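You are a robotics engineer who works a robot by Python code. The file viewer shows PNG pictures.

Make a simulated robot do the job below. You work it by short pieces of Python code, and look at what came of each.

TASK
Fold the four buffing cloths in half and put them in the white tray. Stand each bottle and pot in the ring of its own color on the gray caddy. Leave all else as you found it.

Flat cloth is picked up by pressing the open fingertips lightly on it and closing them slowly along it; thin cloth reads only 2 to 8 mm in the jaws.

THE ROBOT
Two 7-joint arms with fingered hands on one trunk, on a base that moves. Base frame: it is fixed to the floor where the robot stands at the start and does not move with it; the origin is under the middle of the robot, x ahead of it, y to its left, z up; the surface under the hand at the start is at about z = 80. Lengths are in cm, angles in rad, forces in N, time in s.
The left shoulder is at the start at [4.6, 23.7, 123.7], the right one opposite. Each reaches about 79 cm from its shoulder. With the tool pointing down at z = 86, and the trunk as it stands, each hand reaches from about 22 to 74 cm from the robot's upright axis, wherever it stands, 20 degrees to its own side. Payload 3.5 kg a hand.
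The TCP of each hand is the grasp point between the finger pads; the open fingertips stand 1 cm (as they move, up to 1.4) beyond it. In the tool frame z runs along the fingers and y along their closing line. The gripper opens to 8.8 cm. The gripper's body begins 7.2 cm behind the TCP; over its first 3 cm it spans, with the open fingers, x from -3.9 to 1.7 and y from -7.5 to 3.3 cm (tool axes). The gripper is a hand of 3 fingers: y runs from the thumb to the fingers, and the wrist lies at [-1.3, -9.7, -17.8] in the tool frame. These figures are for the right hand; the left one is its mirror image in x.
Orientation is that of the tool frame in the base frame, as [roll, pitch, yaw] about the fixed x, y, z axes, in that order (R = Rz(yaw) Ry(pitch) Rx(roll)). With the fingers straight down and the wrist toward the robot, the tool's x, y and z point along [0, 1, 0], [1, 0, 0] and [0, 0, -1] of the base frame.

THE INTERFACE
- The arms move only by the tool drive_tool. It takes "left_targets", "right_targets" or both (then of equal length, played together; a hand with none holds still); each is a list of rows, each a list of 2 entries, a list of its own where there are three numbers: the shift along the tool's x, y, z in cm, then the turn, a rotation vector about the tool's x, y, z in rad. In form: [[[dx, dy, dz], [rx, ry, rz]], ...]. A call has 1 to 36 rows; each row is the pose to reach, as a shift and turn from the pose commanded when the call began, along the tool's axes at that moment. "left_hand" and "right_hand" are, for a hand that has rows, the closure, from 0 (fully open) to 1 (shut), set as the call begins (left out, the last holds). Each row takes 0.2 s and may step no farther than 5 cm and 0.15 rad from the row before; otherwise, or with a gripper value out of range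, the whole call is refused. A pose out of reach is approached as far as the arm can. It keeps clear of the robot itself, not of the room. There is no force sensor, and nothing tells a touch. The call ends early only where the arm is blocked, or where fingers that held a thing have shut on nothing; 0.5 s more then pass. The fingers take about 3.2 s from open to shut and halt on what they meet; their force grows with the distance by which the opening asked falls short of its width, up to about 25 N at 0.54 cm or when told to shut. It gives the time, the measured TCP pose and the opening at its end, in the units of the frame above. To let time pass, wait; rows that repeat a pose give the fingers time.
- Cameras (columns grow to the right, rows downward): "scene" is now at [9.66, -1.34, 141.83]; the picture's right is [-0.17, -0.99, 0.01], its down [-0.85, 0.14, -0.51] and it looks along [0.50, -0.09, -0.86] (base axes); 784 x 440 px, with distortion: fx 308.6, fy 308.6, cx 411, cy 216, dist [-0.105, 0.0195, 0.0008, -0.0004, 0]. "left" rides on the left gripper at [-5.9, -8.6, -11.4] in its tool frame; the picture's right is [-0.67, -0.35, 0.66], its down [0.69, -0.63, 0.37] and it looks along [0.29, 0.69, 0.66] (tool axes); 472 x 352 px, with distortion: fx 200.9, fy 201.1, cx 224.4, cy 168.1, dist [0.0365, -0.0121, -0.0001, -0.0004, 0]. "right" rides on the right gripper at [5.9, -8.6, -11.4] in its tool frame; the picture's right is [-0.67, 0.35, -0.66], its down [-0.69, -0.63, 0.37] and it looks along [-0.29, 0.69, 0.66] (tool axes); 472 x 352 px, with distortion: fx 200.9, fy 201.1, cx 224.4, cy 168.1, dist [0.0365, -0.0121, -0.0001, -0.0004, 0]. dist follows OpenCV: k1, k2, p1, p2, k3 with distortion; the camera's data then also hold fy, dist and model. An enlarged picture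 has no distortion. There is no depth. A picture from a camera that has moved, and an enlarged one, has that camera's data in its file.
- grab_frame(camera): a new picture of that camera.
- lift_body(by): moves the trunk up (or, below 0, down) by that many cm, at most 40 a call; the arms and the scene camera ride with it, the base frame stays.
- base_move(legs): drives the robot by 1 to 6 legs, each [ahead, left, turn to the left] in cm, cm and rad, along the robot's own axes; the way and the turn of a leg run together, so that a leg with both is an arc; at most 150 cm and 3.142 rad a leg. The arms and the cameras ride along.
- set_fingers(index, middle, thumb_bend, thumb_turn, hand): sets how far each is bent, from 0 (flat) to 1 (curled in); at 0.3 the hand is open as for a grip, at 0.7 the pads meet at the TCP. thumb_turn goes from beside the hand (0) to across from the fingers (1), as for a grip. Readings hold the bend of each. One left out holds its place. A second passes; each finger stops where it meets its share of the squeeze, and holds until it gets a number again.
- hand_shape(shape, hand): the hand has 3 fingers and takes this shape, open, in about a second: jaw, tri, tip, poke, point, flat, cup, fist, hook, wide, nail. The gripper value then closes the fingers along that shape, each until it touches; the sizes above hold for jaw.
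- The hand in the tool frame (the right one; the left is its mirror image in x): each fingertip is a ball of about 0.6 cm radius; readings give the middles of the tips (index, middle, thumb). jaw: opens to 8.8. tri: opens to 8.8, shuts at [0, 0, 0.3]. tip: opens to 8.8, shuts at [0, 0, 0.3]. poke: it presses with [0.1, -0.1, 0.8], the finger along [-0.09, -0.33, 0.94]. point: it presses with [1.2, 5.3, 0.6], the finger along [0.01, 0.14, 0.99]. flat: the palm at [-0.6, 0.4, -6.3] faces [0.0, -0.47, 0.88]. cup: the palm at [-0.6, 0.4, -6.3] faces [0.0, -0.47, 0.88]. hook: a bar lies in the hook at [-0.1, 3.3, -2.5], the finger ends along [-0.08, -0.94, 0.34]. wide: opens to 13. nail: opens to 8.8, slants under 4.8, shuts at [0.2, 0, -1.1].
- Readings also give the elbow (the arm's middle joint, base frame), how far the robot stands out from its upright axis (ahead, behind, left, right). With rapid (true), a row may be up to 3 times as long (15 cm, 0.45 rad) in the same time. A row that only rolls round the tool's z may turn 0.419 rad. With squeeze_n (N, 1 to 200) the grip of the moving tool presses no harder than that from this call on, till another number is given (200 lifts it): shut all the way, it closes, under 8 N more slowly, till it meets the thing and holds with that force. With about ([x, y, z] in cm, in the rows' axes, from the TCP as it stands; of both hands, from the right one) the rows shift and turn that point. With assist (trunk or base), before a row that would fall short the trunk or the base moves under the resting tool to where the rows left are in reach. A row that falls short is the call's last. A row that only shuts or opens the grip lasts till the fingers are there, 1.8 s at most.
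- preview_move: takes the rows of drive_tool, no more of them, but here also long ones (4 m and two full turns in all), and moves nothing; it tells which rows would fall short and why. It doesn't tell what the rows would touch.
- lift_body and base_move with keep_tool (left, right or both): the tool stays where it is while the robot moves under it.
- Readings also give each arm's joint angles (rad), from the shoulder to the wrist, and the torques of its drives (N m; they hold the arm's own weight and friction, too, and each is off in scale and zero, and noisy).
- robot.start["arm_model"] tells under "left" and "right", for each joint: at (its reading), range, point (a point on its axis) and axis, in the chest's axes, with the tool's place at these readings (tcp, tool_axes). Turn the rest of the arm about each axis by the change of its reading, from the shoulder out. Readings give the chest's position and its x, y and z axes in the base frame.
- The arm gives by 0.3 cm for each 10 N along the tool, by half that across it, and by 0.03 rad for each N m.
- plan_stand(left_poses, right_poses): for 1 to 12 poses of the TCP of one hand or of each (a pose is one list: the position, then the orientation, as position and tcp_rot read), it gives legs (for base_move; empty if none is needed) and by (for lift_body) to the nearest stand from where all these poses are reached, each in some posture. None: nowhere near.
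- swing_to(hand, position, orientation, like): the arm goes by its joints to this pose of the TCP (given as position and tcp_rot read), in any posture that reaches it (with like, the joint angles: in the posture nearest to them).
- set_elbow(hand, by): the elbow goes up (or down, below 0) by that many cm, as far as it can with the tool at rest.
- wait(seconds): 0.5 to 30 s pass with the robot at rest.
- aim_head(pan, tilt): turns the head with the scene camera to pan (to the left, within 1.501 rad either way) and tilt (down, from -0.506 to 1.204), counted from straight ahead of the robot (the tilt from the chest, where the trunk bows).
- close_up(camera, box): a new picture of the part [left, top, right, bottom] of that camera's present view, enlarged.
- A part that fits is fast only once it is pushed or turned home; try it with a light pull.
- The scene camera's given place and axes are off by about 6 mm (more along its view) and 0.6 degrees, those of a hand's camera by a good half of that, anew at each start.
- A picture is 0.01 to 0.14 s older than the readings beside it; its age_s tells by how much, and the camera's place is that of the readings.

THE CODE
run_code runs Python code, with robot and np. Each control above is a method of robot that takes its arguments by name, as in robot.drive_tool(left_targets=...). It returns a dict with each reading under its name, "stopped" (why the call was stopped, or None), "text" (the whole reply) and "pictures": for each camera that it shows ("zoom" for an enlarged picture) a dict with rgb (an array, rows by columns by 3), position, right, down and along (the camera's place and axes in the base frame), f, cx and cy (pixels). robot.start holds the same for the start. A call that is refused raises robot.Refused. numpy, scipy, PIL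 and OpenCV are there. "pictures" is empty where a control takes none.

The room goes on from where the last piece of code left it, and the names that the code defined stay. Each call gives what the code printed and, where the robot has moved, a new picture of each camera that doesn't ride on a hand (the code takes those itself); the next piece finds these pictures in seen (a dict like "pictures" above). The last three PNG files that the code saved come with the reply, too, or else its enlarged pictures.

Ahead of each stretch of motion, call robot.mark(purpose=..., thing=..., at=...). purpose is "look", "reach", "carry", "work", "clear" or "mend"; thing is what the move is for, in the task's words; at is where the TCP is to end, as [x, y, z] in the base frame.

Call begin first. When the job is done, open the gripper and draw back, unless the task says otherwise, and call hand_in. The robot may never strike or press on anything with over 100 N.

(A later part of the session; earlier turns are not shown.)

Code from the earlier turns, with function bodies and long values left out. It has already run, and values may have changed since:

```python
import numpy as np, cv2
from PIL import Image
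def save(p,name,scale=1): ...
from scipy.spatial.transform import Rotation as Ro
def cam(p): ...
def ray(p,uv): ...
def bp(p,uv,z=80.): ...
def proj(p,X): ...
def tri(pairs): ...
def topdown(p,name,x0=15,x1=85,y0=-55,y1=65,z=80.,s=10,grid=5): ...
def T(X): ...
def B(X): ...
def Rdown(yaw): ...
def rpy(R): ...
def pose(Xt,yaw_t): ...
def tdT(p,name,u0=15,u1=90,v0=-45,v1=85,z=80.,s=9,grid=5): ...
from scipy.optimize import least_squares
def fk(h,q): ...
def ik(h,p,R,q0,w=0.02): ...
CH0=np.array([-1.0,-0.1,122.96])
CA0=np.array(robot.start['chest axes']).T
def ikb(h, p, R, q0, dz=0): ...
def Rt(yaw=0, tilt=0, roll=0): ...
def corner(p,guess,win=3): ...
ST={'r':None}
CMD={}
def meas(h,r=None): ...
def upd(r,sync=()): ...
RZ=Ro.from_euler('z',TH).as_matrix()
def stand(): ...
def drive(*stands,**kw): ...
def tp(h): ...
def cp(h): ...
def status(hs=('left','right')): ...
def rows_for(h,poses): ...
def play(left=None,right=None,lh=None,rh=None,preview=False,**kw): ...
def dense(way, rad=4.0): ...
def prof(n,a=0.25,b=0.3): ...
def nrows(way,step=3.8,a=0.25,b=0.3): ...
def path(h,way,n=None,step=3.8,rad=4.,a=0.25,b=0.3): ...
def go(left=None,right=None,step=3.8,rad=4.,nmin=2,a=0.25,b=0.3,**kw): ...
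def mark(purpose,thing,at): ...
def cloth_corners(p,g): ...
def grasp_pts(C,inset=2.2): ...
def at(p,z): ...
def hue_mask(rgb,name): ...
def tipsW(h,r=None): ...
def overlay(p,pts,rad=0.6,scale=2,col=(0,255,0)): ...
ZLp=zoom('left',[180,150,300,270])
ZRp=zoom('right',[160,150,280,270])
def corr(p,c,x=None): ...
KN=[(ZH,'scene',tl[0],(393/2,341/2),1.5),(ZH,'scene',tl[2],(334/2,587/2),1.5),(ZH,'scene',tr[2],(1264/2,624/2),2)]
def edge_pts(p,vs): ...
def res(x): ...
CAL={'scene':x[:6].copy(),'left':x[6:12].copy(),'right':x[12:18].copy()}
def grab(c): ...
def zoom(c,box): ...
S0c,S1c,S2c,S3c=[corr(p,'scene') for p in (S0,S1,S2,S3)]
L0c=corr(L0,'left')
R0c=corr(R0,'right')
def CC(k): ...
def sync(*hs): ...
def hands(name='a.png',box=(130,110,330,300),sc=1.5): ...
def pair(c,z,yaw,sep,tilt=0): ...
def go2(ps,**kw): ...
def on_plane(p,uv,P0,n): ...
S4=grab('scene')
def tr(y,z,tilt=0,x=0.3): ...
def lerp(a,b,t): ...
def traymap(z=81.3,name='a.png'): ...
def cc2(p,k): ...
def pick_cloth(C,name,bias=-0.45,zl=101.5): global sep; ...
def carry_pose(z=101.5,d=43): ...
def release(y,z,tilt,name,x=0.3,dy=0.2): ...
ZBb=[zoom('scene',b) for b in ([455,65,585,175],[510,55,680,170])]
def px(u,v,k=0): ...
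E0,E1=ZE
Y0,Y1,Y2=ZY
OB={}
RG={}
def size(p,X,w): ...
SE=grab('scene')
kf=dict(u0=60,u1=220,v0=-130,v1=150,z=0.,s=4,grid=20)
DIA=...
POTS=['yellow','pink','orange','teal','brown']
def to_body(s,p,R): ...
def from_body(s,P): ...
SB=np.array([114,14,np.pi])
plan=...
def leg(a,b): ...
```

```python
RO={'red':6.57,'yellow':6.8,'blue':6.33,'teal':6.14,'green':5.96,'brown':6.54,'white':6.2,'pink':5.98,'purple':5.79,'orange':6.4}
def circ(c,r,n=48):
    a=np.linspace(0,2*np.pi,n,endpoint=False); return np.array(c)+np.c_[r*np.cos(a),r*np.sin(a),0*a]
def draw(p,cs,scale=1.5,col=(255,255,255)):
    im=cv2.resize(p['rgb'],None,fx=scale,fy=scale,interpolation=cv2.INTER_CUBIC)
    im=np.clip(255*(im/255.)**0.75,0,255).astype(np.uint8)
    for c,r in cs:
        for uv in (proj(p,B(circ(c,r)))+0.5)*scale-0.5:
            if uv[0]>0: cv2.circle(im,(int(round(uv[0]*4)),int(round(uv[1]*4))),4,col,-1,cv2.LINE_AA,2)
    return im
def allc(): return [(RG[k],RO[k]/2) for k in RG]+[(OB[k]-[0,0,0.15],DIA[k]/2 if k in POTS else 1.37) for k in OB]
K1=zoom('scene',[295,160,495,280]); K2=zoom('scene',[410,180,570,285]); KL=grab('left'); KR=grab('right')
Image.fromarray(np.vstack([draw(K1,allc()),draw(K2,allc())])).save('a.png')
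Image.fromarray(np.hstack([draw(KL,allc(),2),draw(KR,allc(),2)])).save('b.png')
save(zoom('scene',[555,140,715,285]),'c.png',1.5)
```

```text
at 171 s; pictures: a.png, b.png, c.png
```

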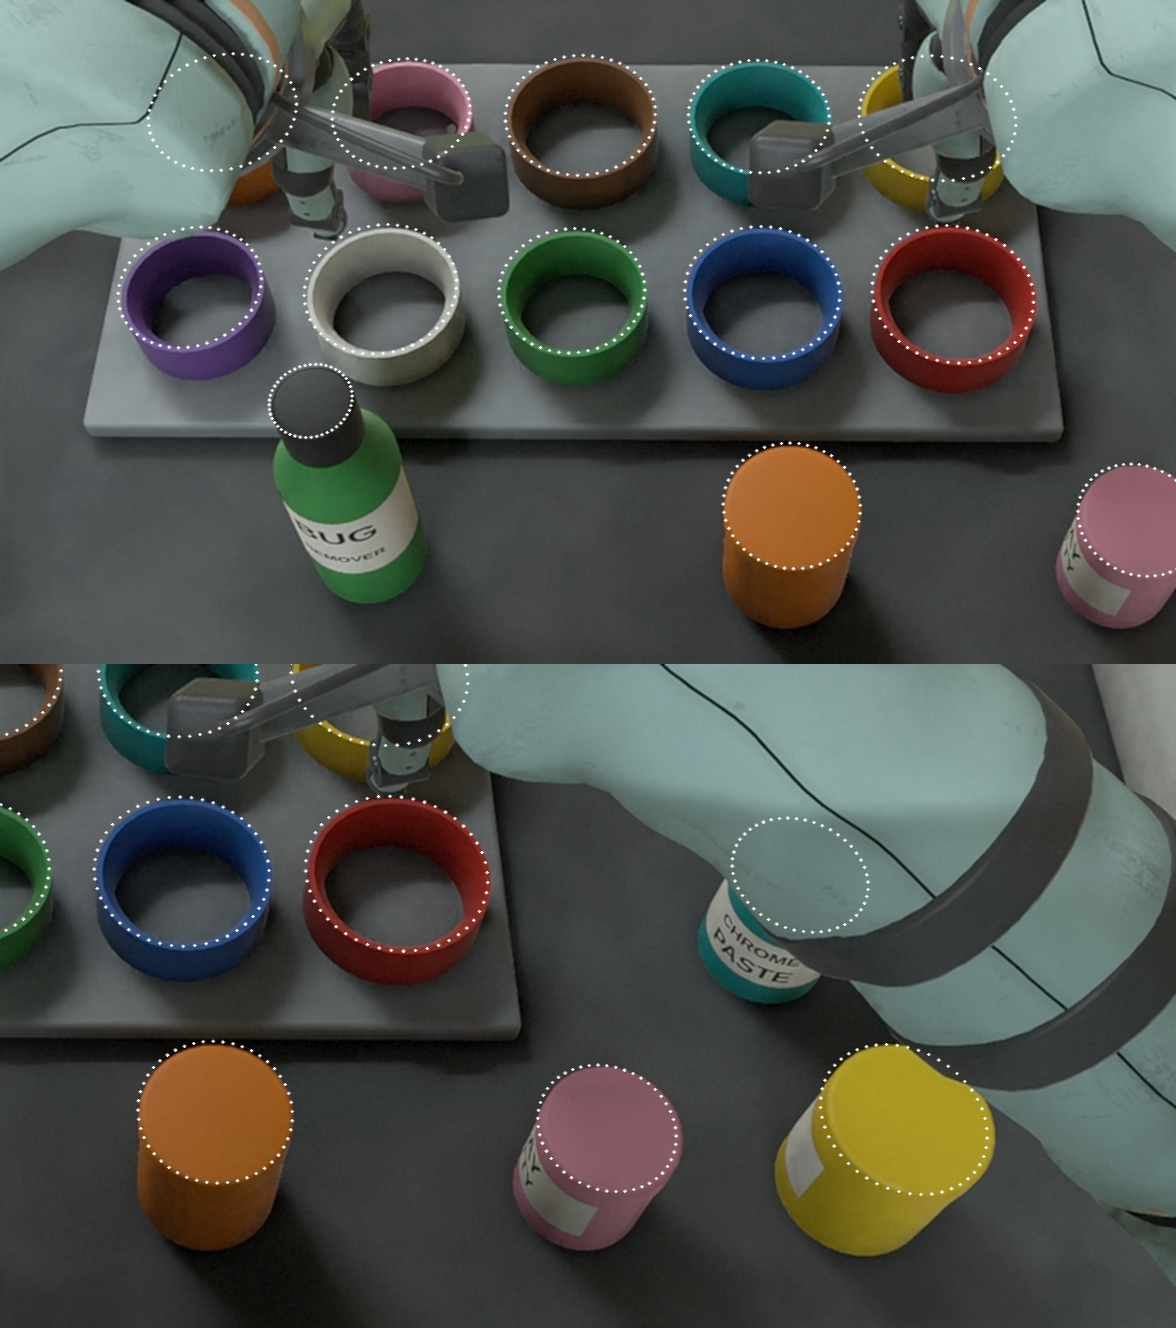

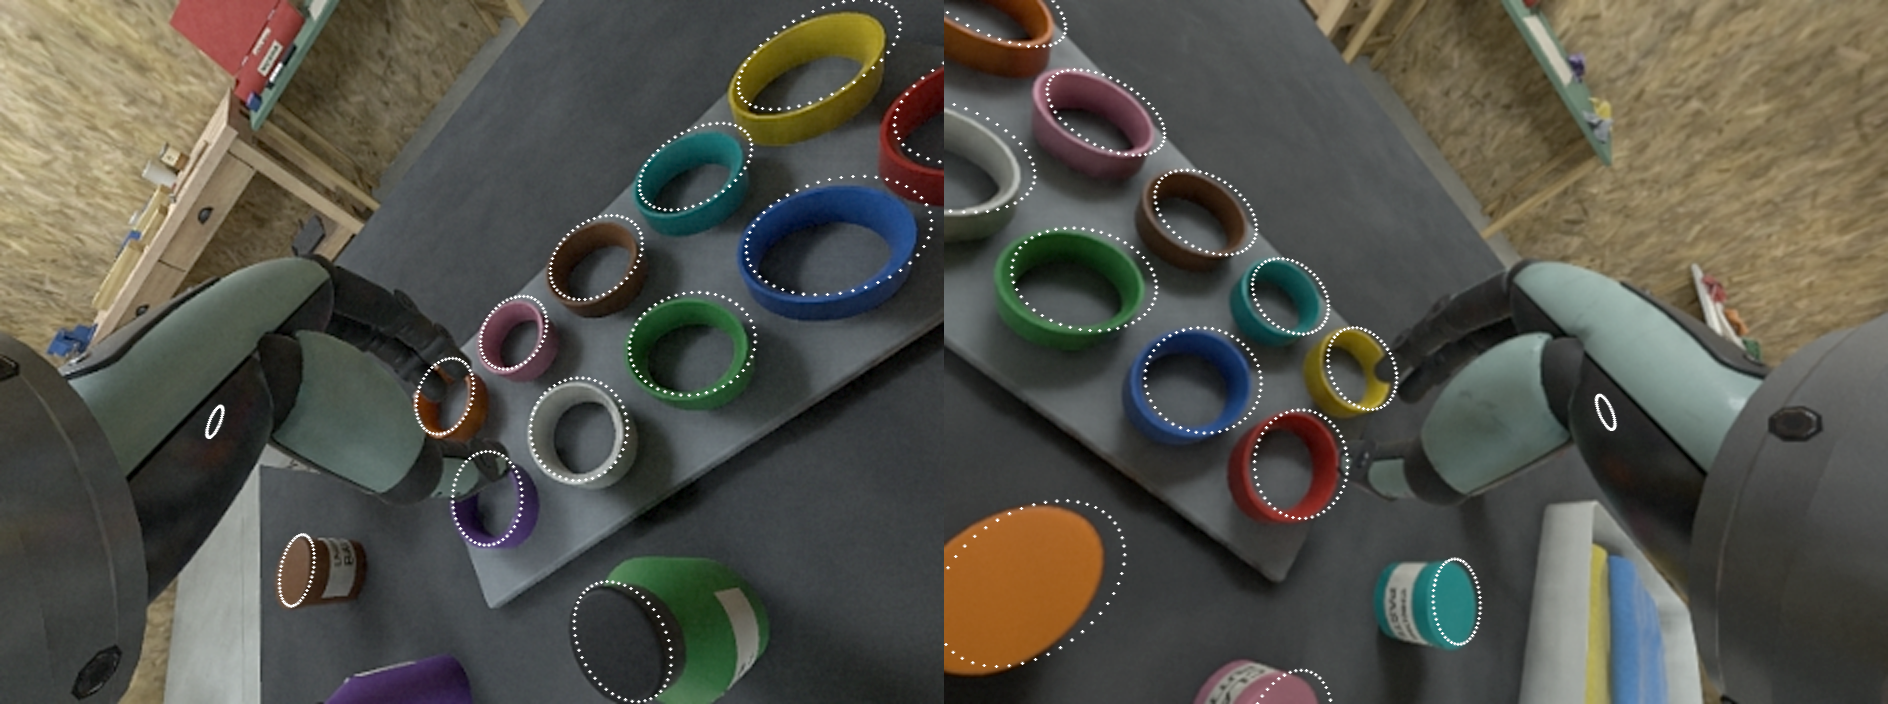

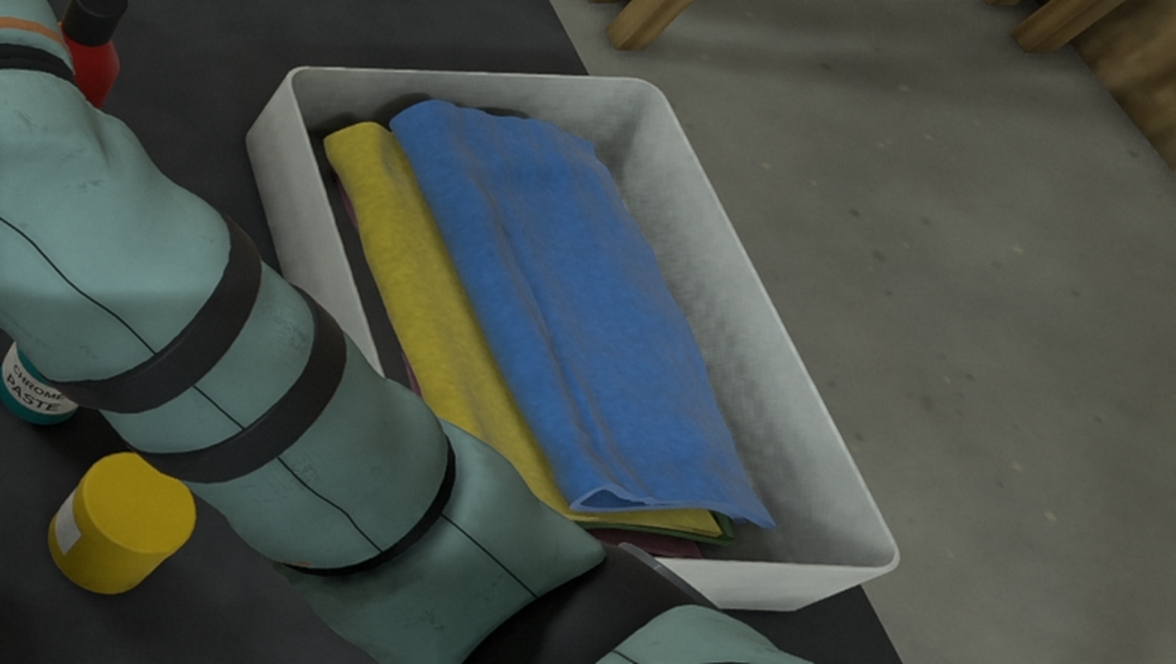

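```python
from scipy.ndimage import map_coordinates, gaussian_filter
def fit_circle(p,c,radii,rng=0.9,show=None,arc=None):
    s=20; H=max(radii)+rng+0.6
    im=tdT(p,None,u0=c[0]-H,u1=c[0]+H,v0=c[1]-H,v1=c[1]+H,z=c[2],s=s,grid=0)
    f=np.sqrt(im.astype(float)+4)
    gy=np.stack([gaussian_filter(f[...,i],1.3,order=(1,0)) for i in range(3)],-1); gx=np.stack([gaussian_filter(f[...,i],1.3,order=(0,1)) for i in range(3)],-1)
    a=np.linspace(0,2*np.pi,90,endpoint=False)
    def score(d):
        t=0
        for r in radii:
            rr=(H-d[0]-r*np.cos(a))*s; cc=(H-d[1]-r*np.sin(a))*s
            g=np.stack([map_coordinates(gy[...,i],[rr,cc],order=1)*np.cos(a)+map_coordinates(gx[...,i],[rr,cc],order=1)*np.sin(a) for i in range(3)])
            t+=np.mean(np.minimum(np.linalg.norm(g,axis=0),0.5)**0.7)
        return t
    best=max(((score((x,y)),x,y) for x in np.arange(-rng,rng+.01,0.1) for y in np.arange(-rng,rng+.01,0.1)))
    best=max(((score((x,y)),x,y) for x in best[1]+np.arange(-.08,.09,0.02) for y in best[2]+np.arange(-.08,.09,0.02)))
    out=np.array([c[0]+best[1],c[1]+best[2],c[2]])
    if show is not None:
        t=np.clip(255*(im/255.)**0.7,0,255).astype(np.uint8)
        for r in radii:
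            for q in a[::3]: cv2.circle(t,(int(round((H-best[2]-r*np.sin(q))*s)),int(round((H-best[1]-r*np.cos(q))*s))),1,(255,255,255),-1)
        show.append(cv2.resize(t,(130,130),interpolation=cv2.INTER_AREA))
    return out
def sheet(tiles,name,n=11):
    tiles=list(tiles)
    while len(tiles)%n: tiles.append(np.zeros_like(tiles[0]))
    Image.fromarray(np.vstack([np.hstack(tiles[i:i+n]) for i in range(0,len(tiles),n)])).save(name)
allr=' '.join(RG)
VW=[('K1',K1,'scene','purple white green blue red brown teal'),('KL',KL,'left','pink brown teal yellow white green blue'),('KR',KR,'right','pink brown teal yellow green blue red'),
('E0',E0,'scene','red yellow blue teal'),('E1',E1,'scene','purple orange white pink green brown'),('Y1',Y1,'scene',allr),('B1',ZBb[1],'scene','red yellow blue teal green brown'),('L0',L0c,'left','red yellow blue teal green brown white pink'),('R0',R0c,'right','brown pink orange green white purple')]
tiles=[];RF=[]
for nm,p,c,ks in VW:
    ds=[]
    for k in ks.split():
        o=fit_circle(p,RG[k],[RO[k]/2-0.02,RO[k]/2-0.27],show=tiles); RF.append((nm,p,c,k,o)); ds.append((o-RG[k])[:2])
    print(nm,np.round(ds,2).tolist())
sheet(tiles,'a.png')
```

```text
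K1 [[0.26, 0.16], [0.1, 0.1], [0.14, 0.1], [0.1, 0.1], [0.14, 0.14], [0.14, 0.08], [0.14, 0.1]]
KL [[0.12, -0.36], [0.16, -0.48], [0.02, -0.56], [0.02, -0.64], [-0.02, -0.38], [0.08, -0.4], [-0.1, -0.56]]
KR [[0.64, -0.2], [0.84, -0.2], [0.84, -0.34], [0.62, -0.5], [0.66, -0.14], [0.66, -0.28], [0.6, -0.38]]
E0 [[-0.02, 0.1], [-0.08, 0.06], [0.0, 0.1], [0.0, 0.04]]
E1 [[0.08, 0.1], [0.08, 0.08], [0.06, 0.06], [0.04, 0.06], [0.04, 0.04], [0.02, 0.04]]
Y1 [[-0.1, -0.04], [-0.06, -0.02], [-0.06, -0.06], [-0.06, -0.08], [-0.04, -0.06], [-0.04, -0.08], [0.04, 0.02], [0.02, -0.04], [0.06, -0.02], [0.04, -0.04]]
B1 [[-0.04, 0.0], [-0.02, -0.02], [0.0, -0.02], [0.06, 0.02], [0.02, -0.04], [0.02, -0.06]]
L0 [[-0.12, 0.12], [0.1, -0.04], [0.1, 0.1], [0.12, 0.02], [0.14, 0.12], [0.12, 0.12], [0.2, 0.26], [0.2, 0.16]]
R0 [[-0.3, -0.4], [0.08, -0.22], [-0.36, -0.16], [-0.52, -0.46], [0.04, -0.02], [-0.5, -0.16]]
at 171 s; pictures: a.png
```

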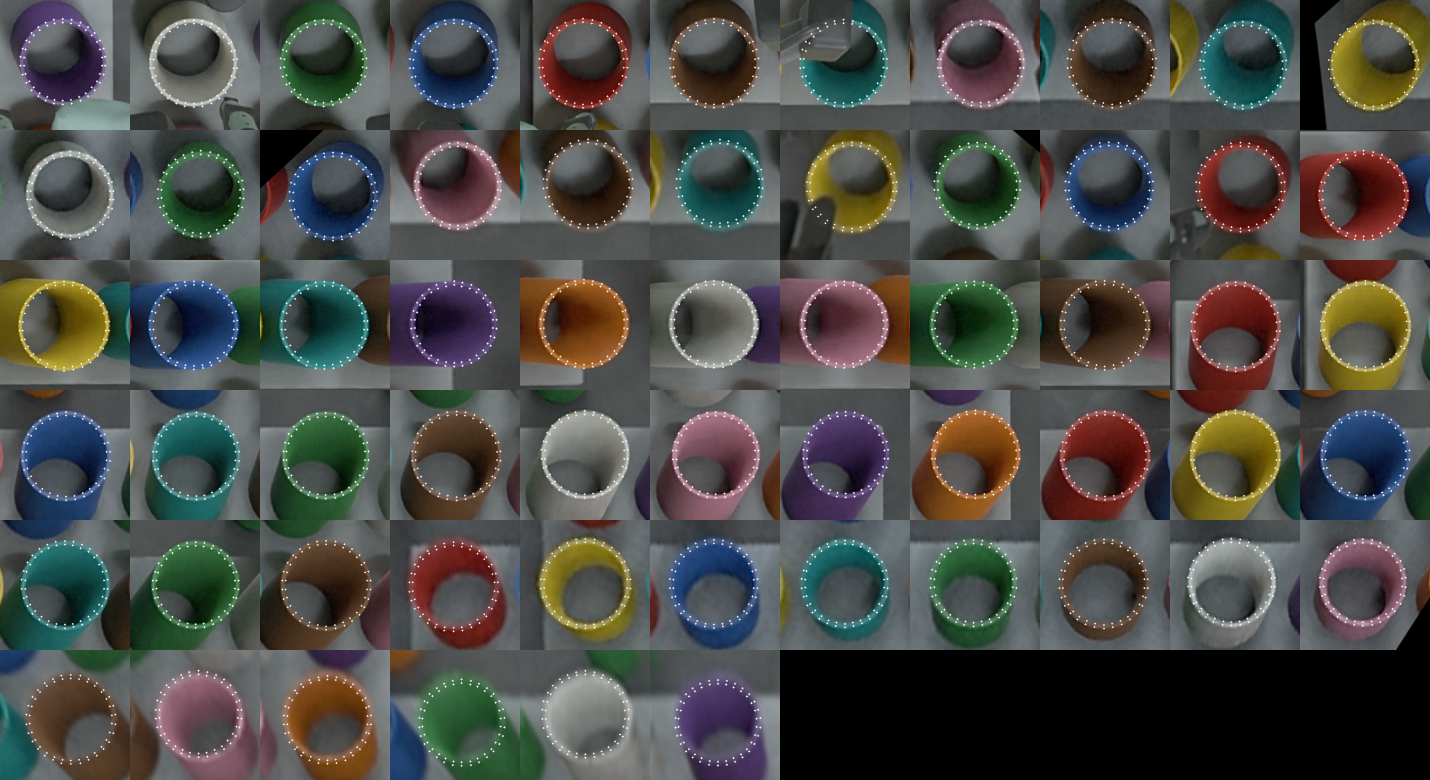

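```python
A1=zoom('scene',[310,160,380,220]); A2=zoom('scene',[415,160,485,220])
def ov2(p,pts,rads):
    im=np.clip(255*(p['rgb']/255.)**0.7,0,255).astype(np.uint8)
    for X,rad in zip(pts,rads):
        uv=proj(p,X); d=np.dot(X-p['position'],p['along']); cv2.circle(im,(int(round(uv[0])),int(round(uv[1]))),int(round(rad*p['f']/d)),(0,255,0),1,cv2.LINE_AA)
    return im
pts=list(tipsW('left'))+list(tipsW('right'))+[KL['position'],KR['position']]
Image.fromarray(np.hstack([ov2(A1,pts,[.6]*6+[.2]*2),ov2(A2,pts,[.6]*6+[.2]*2)])).save('a.png')
ZLq=zoom('left',[180,150,300,270]); ZRq=zoom('right',[160,150,280,270]); TLq=tipsW('left'); TRq=tipsW('right')
Image.fromarray(np.hstack([ov2(ZLq,TLq,[.6]*3),ov2(ZRq,TRq,[.6]*3)])).resize((1888,702),Image.LANCZOS).save('b.png')
for h,p in (('left',robot.grab_frame(camera='left')['pictures']['left']),('right',robot.grab_frame(camera='right')['pictures']['right'])):
    P,R=meas(h); print(h,R.T@(p['position']-P),np.round(np.array([p['right'],p['down'],p['along']])@R,4).tolist())
print(ST['r']['robot x, y, heading'],ST['r']['chest position'],ST['r']['chest axes'],ST['r']['head pan, tilt'])
```

```text
left [ -5.87  -8.51 -11.41] [[-0.6701, -0.3467, 0.6565], [0.6845, -0.6309, 0.3655], [0.2873, 0.6943, 0.66]]
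right [  5.96  -8.7  -11.46] [[-0.6698, 0.3489, -0.6555], [-0.686, -0.6286, 0.3663], [-0.2841, 0.695, 0.6604]]
[115.16, -17.01, 2.858] [115.96, -16.92, 122.99] [[-0.9598, 0.2737, -0.0629], [-0.2743, -0.9617, 0.0013], [-0.0601, 0.0185, 0.998]] [-0.002, 0.97]
at 171 s; pictures: a.png, b.png
```

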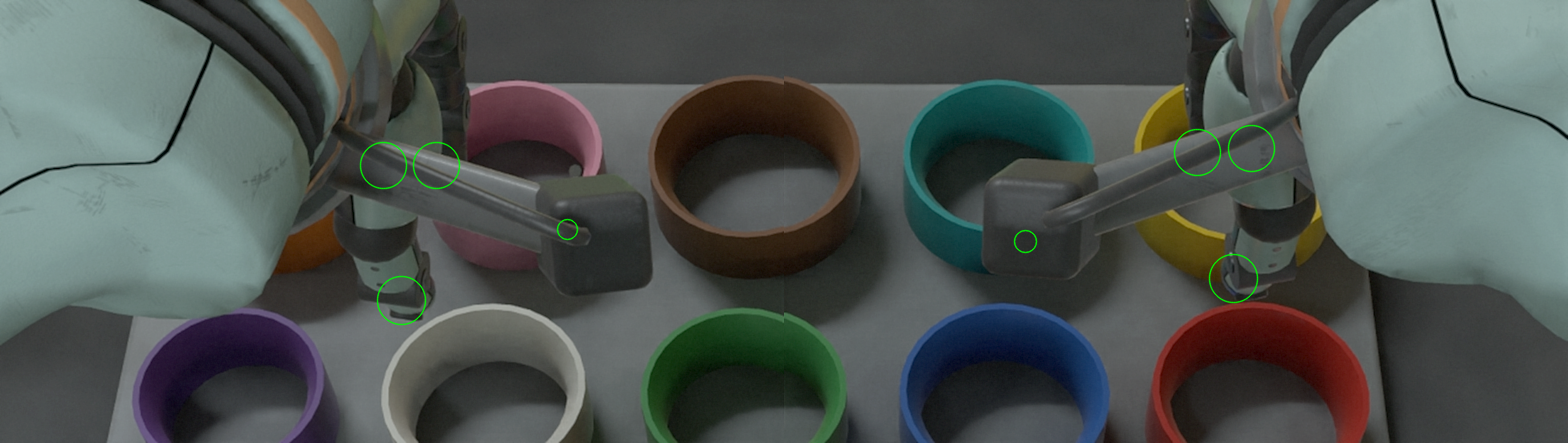

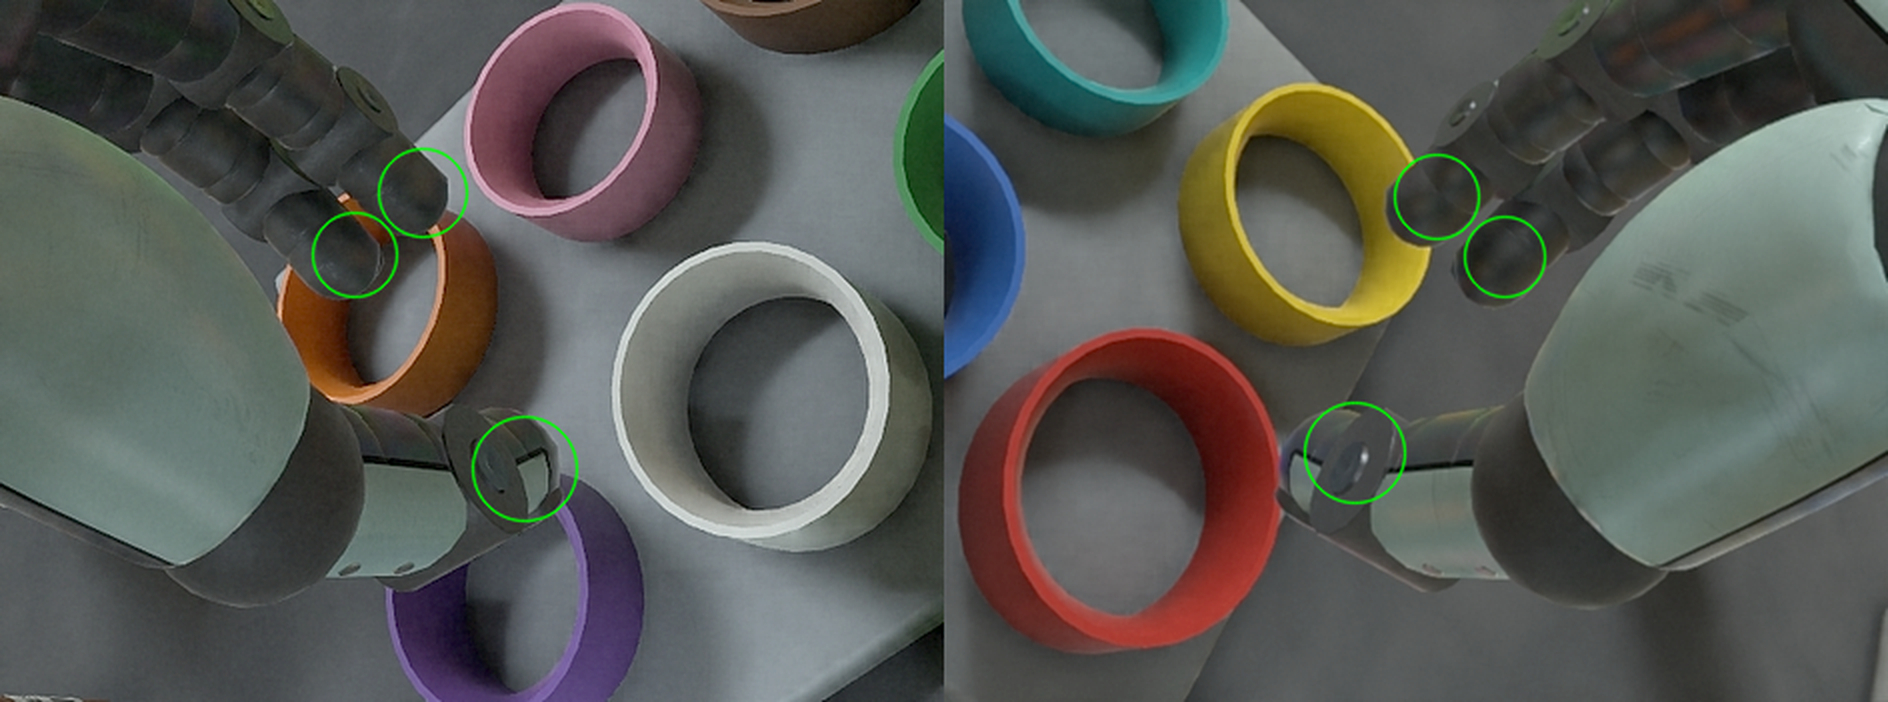

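```python
NOM={'left':(np.array([-5.9,-8.6,-11.42]),np.array([[-0.670,-0.348,0.656],[0.6853,-0.630,0.366],[0.2857,0.6946,0.660]])),'right':(np.array([5.9,-8.6,-11.42]),np.array([[-0.670,0.348,-0.656],[-0.6853,-0.630,0.366],[-0.2857,0.6946,0.660]]))}
def toolcam(p,h,x=None):
    q=dict(p); q['position']=NOM[h][0]; q['right'],q['down'],q['along']=NOM[h][1]; return corr(q,h,x)
TIPO=[]
for h,p,tips,uvs in (('left',ZLq,ST['r']['left_fingertips'],[(405,188),(338,255),(508,460)]),('right',ZRq,ST['r']['right_fingertips'],[(484,202),(553,262),(391,460)]),
    ('left',ZLp,[[-0.5,3.17,0.32],[0.91,3.37,0.25],[0.05,-3.34,0.31]],[(381,143),(314,195),(553,550)]),('right',ZRp,[[0.5,3.15,0.38],[-0.92,3.21,0.34],[0.05,-3.29,0.33]],[(508,150),(572,210),(341,556)])):
    for X,uv in zip(tips,uvs): TIPO.append((h,p,np.array(X),np.array(uv)/2))
SCO=[(A1,TLq[2],(409,298)),(A2,TRq[2],(1243-784,276))]
views=[v[0] for v in VW]; stands_={'K1':0,'KL':0,'KR':0,'E0':1,'E1':1,'Y1':2,'B1':3,'L0':4,'R0':4}
rk=list(RG)
def shift(p,d):
    q=dict(p); q['position']=np.array(p['position'])+d[:3]; Rr=Ro.from_rotvec(d[3:]).as_matrix()
    for n in ('right','down','along'): q[n]=Rr@np.array(p[n])
    return q
def ringpos(g,k):
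    i=rk.index(k); P0=RG0[k]; return np.array([P0[0]+g[0]+g[3]*(P0[1]-11.3)+g[5]*(P0[0]-65),P0[1]+g[1]-g[3]*(P0[0]-65)+g[4]*(P0[1]-11.3),84+g[2]])
RG0={k:v.copy() for k,v in RG.items()}
def res2(x):
    dc={'scene':x[:6],'left':x[6:12],'right':x[12:18]}; g=x[18:24]; so=x[24:32].reshape(4,2); so=np.vstack([[0,0],so]); vo=x[32:].reshape(-1,6); o=[]
    for nm,p,c,k,X in RF:
        if nm=='R0' and k in ('brown','green'): continue
        q=shift(corr(p,c,dc[c]),vo[views.index(nm)]+np.r_[so[stands_[nm]],0,0,0,0]); P=ringpos(g,k)
        o+=list((T(bp(q,proj(p,B(X)),P[2]))-P)[:2]/(0.04 if c=='scene' else 0.07 if nm[0]=='K' else 0.15))
    for h,p,X,uv in TIPO: o+=list((proj(toolcam(p,h,CAL[h]+dc[h]),X)-uv)/3.0)
    for p,X,uv in SCO: o+=list((proj(shift(corr(p,'scene',dc['scene']),vo[0]),X)-uv)/5.0)
    for p,c,X,uv,s_ in KN[:3]: o+=list((proj(corr(p,c,CAL[c]+dc[c]),X)-uv)/3.0)
    o+=list((CAL['scene']+x[:6])/np.array([.35,.35,.6,.006,.006,.006]))+list((np.r_[CAL['left'],CAL['right']]+x[6:18])/np.tile([.22,.22,.3,.004,.004,.004],2))
    o+=list(so[1:].ravel()/0.2)+list((vo/np.array([.07,.07,.07,.002,.002,.002])).ravel())
    return np.array(o)
s2=least_squares(res2,np.zeros(32+6*len(views)),loss='soft_l1'); x2=s2.x
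print(s2.cost,np.round(x2[:18].reshape(3,6),4).tolist()); print('grid',np.round(x2[18:24],3).tolist(),'stands',np.round(x2[24:32],2).tolist()); print(np.round(x2[32:].reshape(-1,6)[:3],4).tolist())
print(np.round(np.sqrt(np.diag(np.linalg.inv(s2.jac.T@s2.jac)))[18:24],3).tolist())
rr=res2(x2); n0=2*(len(RF)-2); print(np.round(rr[n0:n0+24+10+18],1))
```

```text
31.596277451626715 [[-0.0687, 0.0792, 0.1989, 0.001, -0.0004, 0.0024], [0.0147, 0.0419, -0.2067, 0.0046, 0.0065, 0.0028], [0.0798, -0.0987, 0.2449, -0.0027, 0.0009, -0.0006]]
grid [0.107, -0.158, -0.247, -0.0, 0.001, 0.002] stands [0.09, -0.04, -0.03, -0.04, -0.02, -0.11, -0.01, 0.08]
[[0.0082, -0.0296, -0.0004, -0.002, -0.0006, 0.0011], [0.0196, 0.0133, -0.0231, -0.0002, -0.0005, 0.0002], [-0.0875, 0.0323, 0.0823, 0.001, 0.0025, -0.0009]]
[0.074, 0.061, 0.106, 0.003, 0.002, 0.003]
[ 0.6  0.5  0.9 -0.3  0.2  0.3 -0.5 -0.1 -0.5 -0.2  0.7  0.8 -0.4 -0.8 -0.8 -0.6 -0.6  0.4 -0.4 -0.1 -0.1 -0.1 -0.6  0.2 -0.1 -0.3  0.  -0.6  0.5
 -0.   0.2 -0.6 -0.5 -0.  -0.9 -0.8 -0.4  0.2 -0.2 -0.6  0.2  0.4 -0.  -0.5 -0.5  1.1 -0.9 -0.3  0.  -0.5  0.8  0.1]
at 171 s; pictures: none, as the robot has not moved
```

```python
for i,c in enumerate(('scene','left','right')): CAL[c]=CAL[c]+x2[6*i:6*i+6]
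CAL['scene'][3:]+=np.array([K1['right'],K1['down'],K1['along']])@x2[35:38]*0.5
for k in RG: RG[k]=ringpos(x2[18:24],k)
for k in OB: OB[k]=OB[k]+x2[18:21]
ZT0=80.0; ZPL=81.2
K1=zoom('scene',[295,160,495,280]); K2=zoom('scene',[410,180,570,285]); KR=grab('right'); tiles=[]
for k,p in (('orange',K2),('pink',K2),('yellow',K2),('green',K1)):
    o=fit_circle(p,OB[k]-[0,0,0.1],[DIA[k]/2-0.03 if k in POTS else 1.33],rng=0.5,show=tiles); print(k,OB[k],o-OB[k])
for k in ('green','teal','red'): print(k,fit_circle(K1,RG[k],[RO[k]/2-0.02,RO[k]/2-0.27])-RG[k],fit_circle(KR,RG[k],[RO[k]/2-0.02,RO[k]/2-0.27])-RG[k])
def spheres(h,p,R,w,el=None):
    t=w/2+0.6
    S=np.array([(0.5,t,0.3,.6),(-0.9,t,0.3,.6),(0,-t,0.2,.7),(0.7,t*.8+1.1,-1.4,.8),(-1.1,t*.8+1.1,-1.4,.8),(0.8,t*.6+2.2,-3,1),(-1.3,t*.6+2.2,-3,1),(0.9,t*.3+2.6,-5,1.1),(-1.3,t*.3+2.6,-5,1.1),(1,2.8,-7,1.2),(-1.3,2.8,-7,1.2),
      (0,-(t*.7+1.3),-1.2,.9),(0,-(t*.4+2.4),-2.7,1.2),(0,-3.4,-6,2),(-1.1,.5,-9.5,2.8),(-1.1,-4.7,-10,2.8),(-1.3,-6.4,-13.4,4.6),(-1.3,-9.7,-17.8,5.5),(6.5,-9.4,-12.2,2.2),(3.5,-8.5,-13,1.3)])
    if h=='left': S[:,0]*=-1
    C=p+S[:,:3]@R.T; r=S[:,3]
    if el is not None:
        ts=np.linspace(0.15,1,7)[:,None]; C=np.vstack([C,C[17]*(1-ts)+el*ts]); r=np.r_[r,[5]*6,6.2]
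    return C,r
def cyls(skip=()):
    out=[]
    for k,P in OB.items():
        if k in skip: continue
        if k in POTS: out.append((k,P[:2],DIA[k]/2,P[2]))
        else: out+=[(k,P[:2],1.4,P[2]),(k,P[:2],DIA[k]/2,P[2]-3.4)]
    return out
def dcyl(C,c,r,zt):
    dr=np.linalg.norm(C[:,:2]-c,axis=1)-r; dz=C[:,2]-zt
    return np.where((dr<0)&(dz<0),np.maximum(dr,dz),np.hypot(np.maximum(dr,0),np.maximum(dz,0)))
def check(h,poses,w,target=None,held=None,q0=None,other=None,verbose=True):
    s=stand(); q=np.array(ST['r'][h+'_joint angles']) if q0 is None else q0; worst={}; qs=[]
    oh='left' if h=='right' else 'right'
    for i,(p,R) in enumerate(poses):
        q,e,er=ikb(h,*to_body(s,p,R),q); el=from_body(s,CA0@fk(h,q)[2][3]+CH0); qs.append(q)
        if e>0.1 or er>0.01: worst['REACH']=(-e,i,0)
        C,r=spheres(h,p,R,w,el)
        def rec(k,d):
            j=int(np.argmin(d))
            if k not in worst or d[j]<worst[k][0]: worst[k]=(round(float(d[j]),1),i,j)
        for k,c,rr,zt in cyls([held]): rec(k+('*' if k==target else ''),dcyl(C,c,rr,zt)-r)
        for k in RG: rec('rings',dcyl(C,RG[k][:2],RO[k]/2,RG[k][2])-r)
        rec('tray',np.linalg.norm(np.maximum(np.abs(C-[67.5,67,83])-[15.8,11.4,3.3],0),axis=1)-r)
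        po=other[min(i,len(other)-1)] if other else cp(oh)
        Co,ro=spheres(oh,*po,6.,None if other else T(ST['r'][oh+'_elbow'])); rec('other hand',(np.linalg.norm(C[:,None]-Co[None],axis=2)-r[:,None]-ro[None]).min(1))
        if held:
            zb=p[2]-(OB[held][2]-GD[held]-ZT0); Cb=np.array([[p[0],p[1],zb]])
            for k,c,rr,zt in cyls([held]): rec('held-'+k,dcyl(Cb,c,rr+DIA[held]/2,zt))
            for k in RG:
                if k!=held: rec('held-rings',dcyl(Cb,RG[k][:2],RO[k]/2+DIA[held]/2,RG[k][2]))
    if verbose: print(h,len(poses),'rows',sorted([(v,k) for k,v in worst.items()])[:6],'q6 min',round(min(q[5] for q in qs),2),'q4',round(min(q[3] for q in qs),2),round(max(q[3] for q in qs),2))
    return q
GD={k:(1.4 if k in POTS else 1.0) for k in OB}; GD['pink']=1.3; GD['teal']=1.3
def Ry(yaw,tilt=0): return Rt(np.pi+yaw,tilt)
def tcp_for(h,c,z,R,off=None):
    off=np.array([-0.15 if h=='right' else 0.15,0,0]) if off is None else np.array([off[0],off[1],0])
    return at(np.array(c)[:2]-(R@off)[:2],z)
def reach_way(h,k,yaw,via=(),hov=1.6):
    R=Ry(yaw); P=tcp_for(h,OB[k],OB[k][2]+hov,R); return list(via)+[(P+[0,0,3.5],R),(P,R)]
sync()
for yaw in (-0.2,0,0.2):
    w=reach_way('right','yellow',yaw); check('right',path('right',w+[(w[-1][0]-[0,0,3],w[-1][1])]),7.7,target='yellow')
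sheet(tiles,'a.png',4)
```

```text
orange [80.18 19.7  86.45] [-0.06  0.   -0.1 ]
pink [80.27 32.48 85.62] [-0.04  0.08 -0.1 ]
yellow [80.   42.04 85.98] [ 0.   0.1 -0.1]
green [79.52  3.37 92.98] [-0.1  -0.02 -0.1 ]
green [-0.08  0.08  0.  ] [0.22 0.04 0.  ]
teal [-0.04  0.1   0.  ] [ 0.38 -0.06  0.  ]
red [-0.06  0.12  0.  ] [ 0.06 -0.12  0.  ]
right 10 rows [((0.8, 9, 12), 'yellow*'), ((1.8, 9, 3), 'teal'), ((4.0, 0, 18), 'other hand'), ((6.1, 9, 12), 'pink'), ((9.4, 0, 2), 'orange'), ((9.4, 3, 0), 'rings')] q6 min -2.21 q4 2.11 2.38
right 10 rows [((0.8, 9, 12), 'yellow*'), ((1.6, 9, 3), 'teal'), ((4.1, 0, 18), 'other hand'), ((6.4, 4, 2), 'pink'), ((9.3, 3, 0), 'rings'), ((9.4, 0, 2), 'orange')] q6 min -2.2 q4 2.11 2.38
right 10 rows [((0.8, 9, 12), 'yellow*'), ((1.7, 9, 4), 'teal'), ((4.2, 0, 18), 'other hand'), ((6.1, 9, 3), 'pink'), ((9.2, 3, 0), 'rings'), ((9.4, 0, 2), 'orange')] q6 min -2.19 q4 2.11 2.36
at 171 s; pictures: a.png
```

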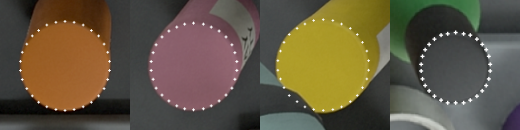

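```python
def clo(w): return float(np.clip(1-w/8.8,0,1))
def handview(h,cs,name='a.png',box=None,sc=2):
    box=box or ((150,120,330,300) if h=='left' else (120,120,300,300))
    z=zoom(h,box); im=draw(z,cs,sc); Image.fromarray(im).save(name); return z
k='yellow';h='right'; w=reach_way(h,k,0.0)
mark('reach','yellow pot',at(OB[k],OB[k][2]-GD[k]))
r=go(right=w,rh=clo(7.7),nmin=10,step=3.3); status([h])
z=handview(h,[(OB[k]-[0,0,.1],DIA[k]/2)])
print(fit_circle(z,OB[k]-[0,0,.1],[DIA[k]/2-0.03],rng=0.6)-OB[k])
```

```text
right pos [79.96 41.76 87.65] err [-0.04 -0.13  0.07] rot err [0.002, -0.0, 0.004] w 7.72 tips [[0.58, 4.42, 0.43], [-0.9, 4.38, 0.32], [0.01, -4.54, 0.17]] q [0.026, 0.929, -0.456, 2.334, 0.738, -1.532, 1.346] tau [5.01, 6.35, 4.26, 2.88, -0.21, 0.08, 0.1] elbow [109.96  63.39 103.7 ]
[-0.58  0.08 -0.1 ]
at 174 s; pictures: scene, a.png
```

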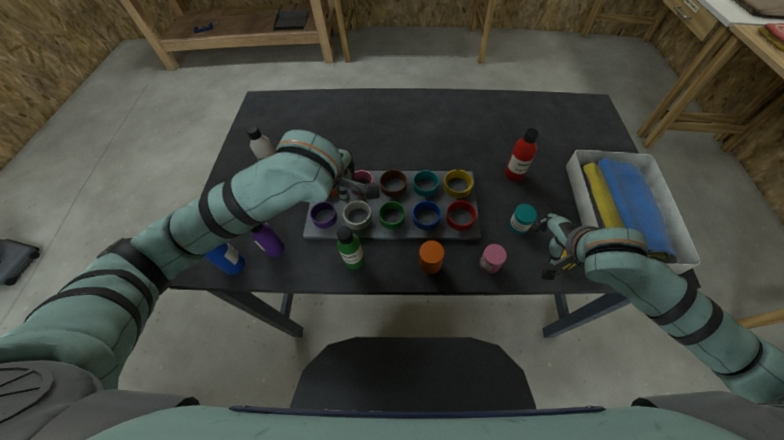

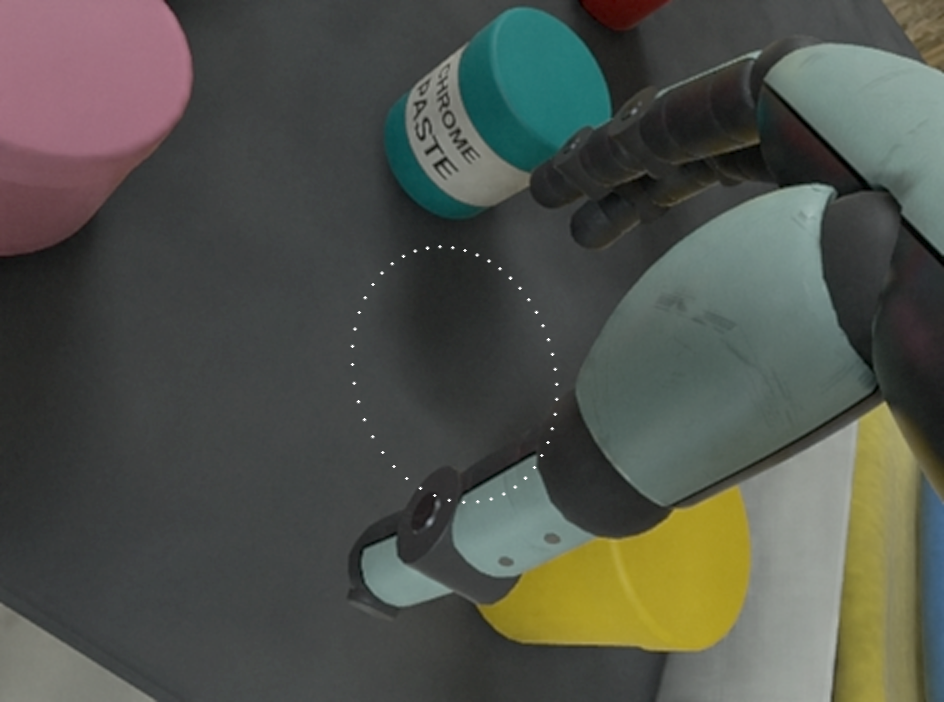

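```python
print(r['text'])
M1=zoom('scene',[500,195,640,300]); MR=grab('right'); ML=grab('left'); M2=zoom('right',[170,200,340,351])
Image.fromarray(draw(M1,allc())).save('a.png'); Image.fromarray(np.hstack([draw(MR,allc(),2),draw(M2,[],2)[:704]]) if False else draw(MR,allc(),2)).save('b.png'); Image.fromarray(draw(M2,[],2)).save('c.png')
```

```text
time_s: 174.4
left_position: [70.16, -16.64, 95.99]
left_tcp_rot: [-3.14, 0.0, -1.826]
left_width: 2.88
left_shape: jaw
left_bend: [0.57, 0.57, 0.57, 1.0]
left_fingertips: [[-0.53, 1.98, 0.3], [0.84, 2.01, 0.29], [0.02, -2.15, 0.37]]
left_joint angles: [0.696, 0.665, -0.766, 2.173, 1.119, -2.126, 1.864]
left_joint torques: [6.32, 3.72, 5.12, 4.03, -0.19, -0.16, -0.13]
left_elbow: [82.21, -47.5, 104.8]
right_position: [88.45, 17.73, 87.65]
right_tcp_rot: [3.142, 0.002, -1.85]
right_width: 7.72
right_shape: jaw
right_bend: [0.35, 0.35, 0.35, 0.98]
right_fingertips: [[0.58, 4.42, 0.43], [-0.9, 4.38, 0.32], [0.01, -4.54, 0.17]]
right_joint angles: [0.026, 0.929, -0.456, 2.334, 0.738, -1.532, 1.346]
right_joint torques: [5.01, 6.35, 4.26, 2.88, -0.21, 0.08, 0.1]
right_elbow: [123.3, 30.1, 103.7]
right joints allow a turn about the tool's z of: [1.571, -5.236]
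trunk travel left (down, up): [-30.5, 14.9]
robot x, y, heading: [115.17, -17.01, 2.858]
stands out: [48.0, 25.0, 46.0, 55.0]
chest position: [116.03, -17.03, 123.0]
chest axes: [[-0.9598, 0.2738, -0.0621], [-0.2743, -0.9616, 0.0005], [-0.0596, 0.0175, 0.9981]]
head pan, tilt: [-0.002, 0.97]
at 174 s; pictures: a.png, b.png, c.png
```

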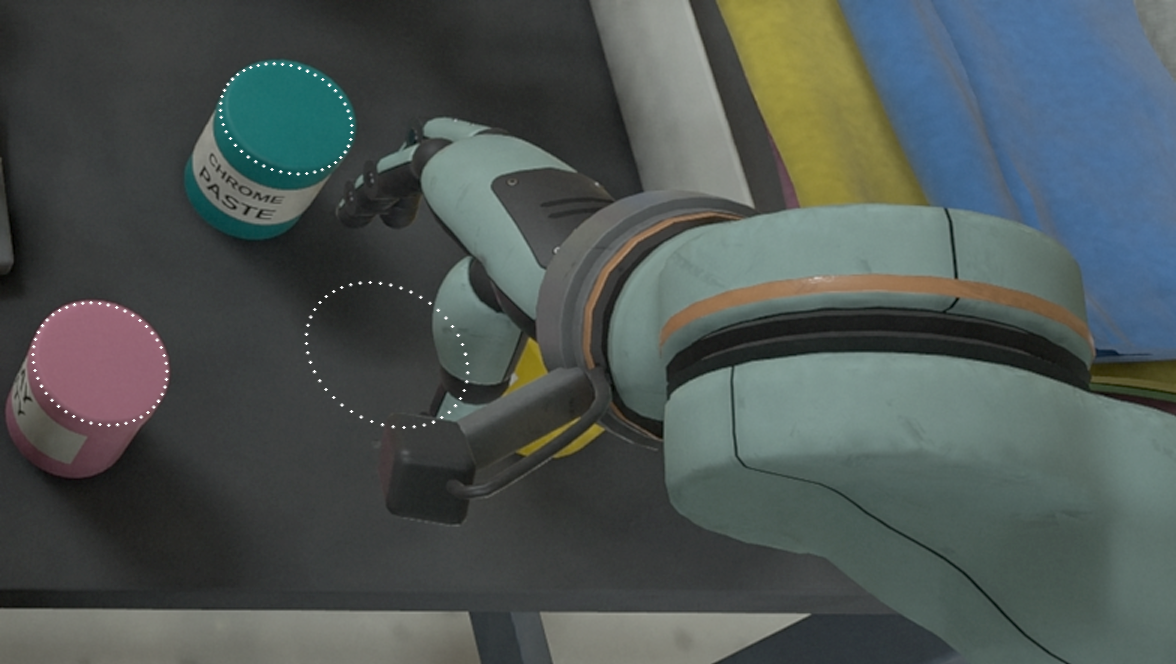

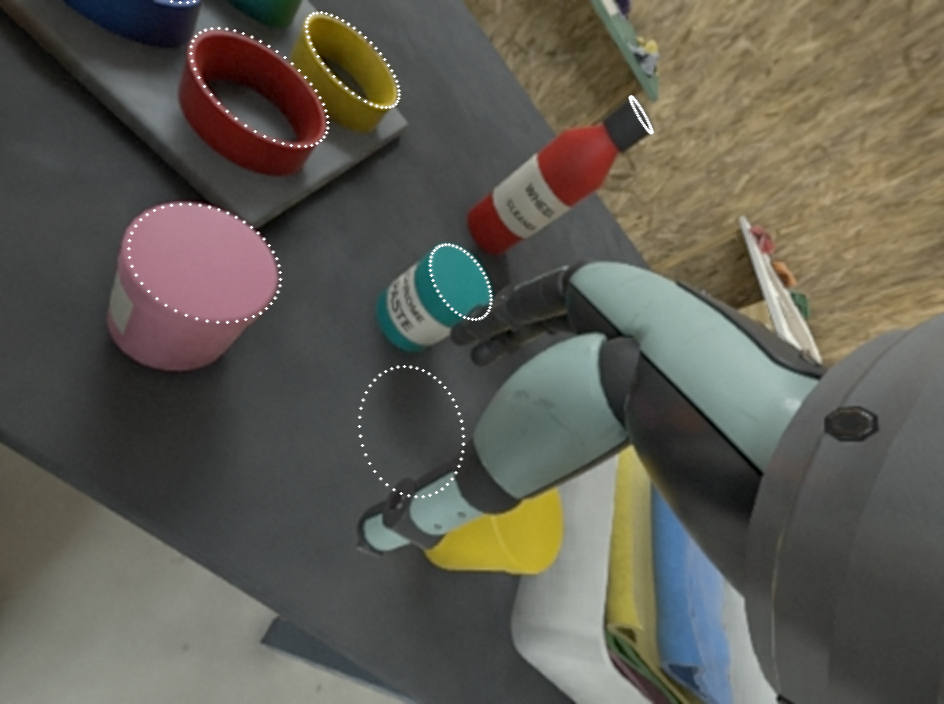

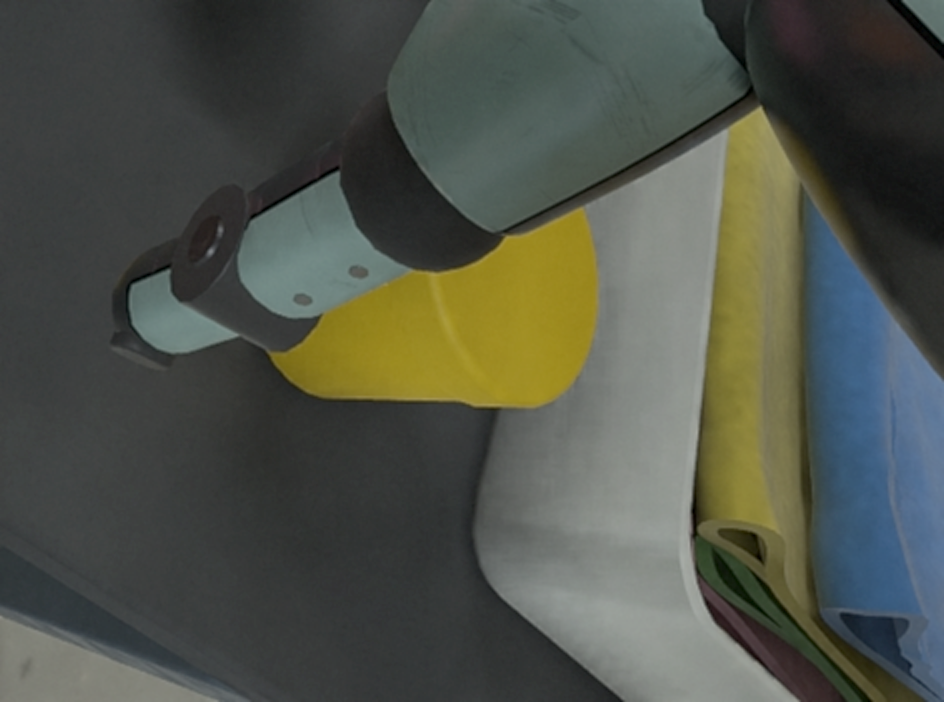

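```python
keep=CMD['right']; CMD['right']=(B(np.array([71.43,24.22,96.03])),RZ@Ry(0.02)); pp=path('right',w,max(10,nrows([cp('right')]+w,3.3))); CMD['right']=keep
print(np.array([p for p,_ in pp]))
pts=np.array([(597,280),(593,240),(590,345),(565,390),(540,405),(432,285),(450,340),(475,380),(498,398)])/2.
Q=T(bp(M2,pts,OB['yellow'][2]-0.15))
f=least_squares(lambda c:np.linalg.norm(Q[:,:2]-c[:2],axis=1)-c[2],[81,48,2.6]); print(f.x,np.round(f.fun,2))
f2=least_squares(lambda c:np.linalg.norm(Q[:,:2]-c[:2],axis=1)-2.6,[81,48]); print(f2.x,np.round(f2.fun,2))
Yn=at(f2.x,OB['yellow'][2])
Image.fromarray(draw(M2,[(Yn-[0,0,.15],2.62),(at(Yn,80.15),2.55)],2)).save('a.png'); Image.fromarray(draw(M1,[(Yn-[0,0,.15],2.62),(at(Yn,80.15),2.55)],1.5)).save('b.png')
```

```text
[[71.82 25.03 95.8 ]
 [72.73 26.91 95.28]
 [74.02 29.56 94.53]
 [75.32 32.24 93.78]
 [76.62 34.93 93.03]
 [77.93 37.61 92.27]
 [79.23 40.3  91.52]
 [79.96 41.81 90.05]
 [80.   41.89 88.33]
 [80.   41.89 87.58]]
[79.06 49.31  2.68] [-0.01  0.03 -0.02 -0.02 -0.   -0.04 -0.    0.04  0.02]
[79.14 49.38] [ 0.03  0.11 -0.02 -0.04 -0.02  0.04  0.04  0.05  0.02]
at 174 s; pictures: a.png, b.png
```

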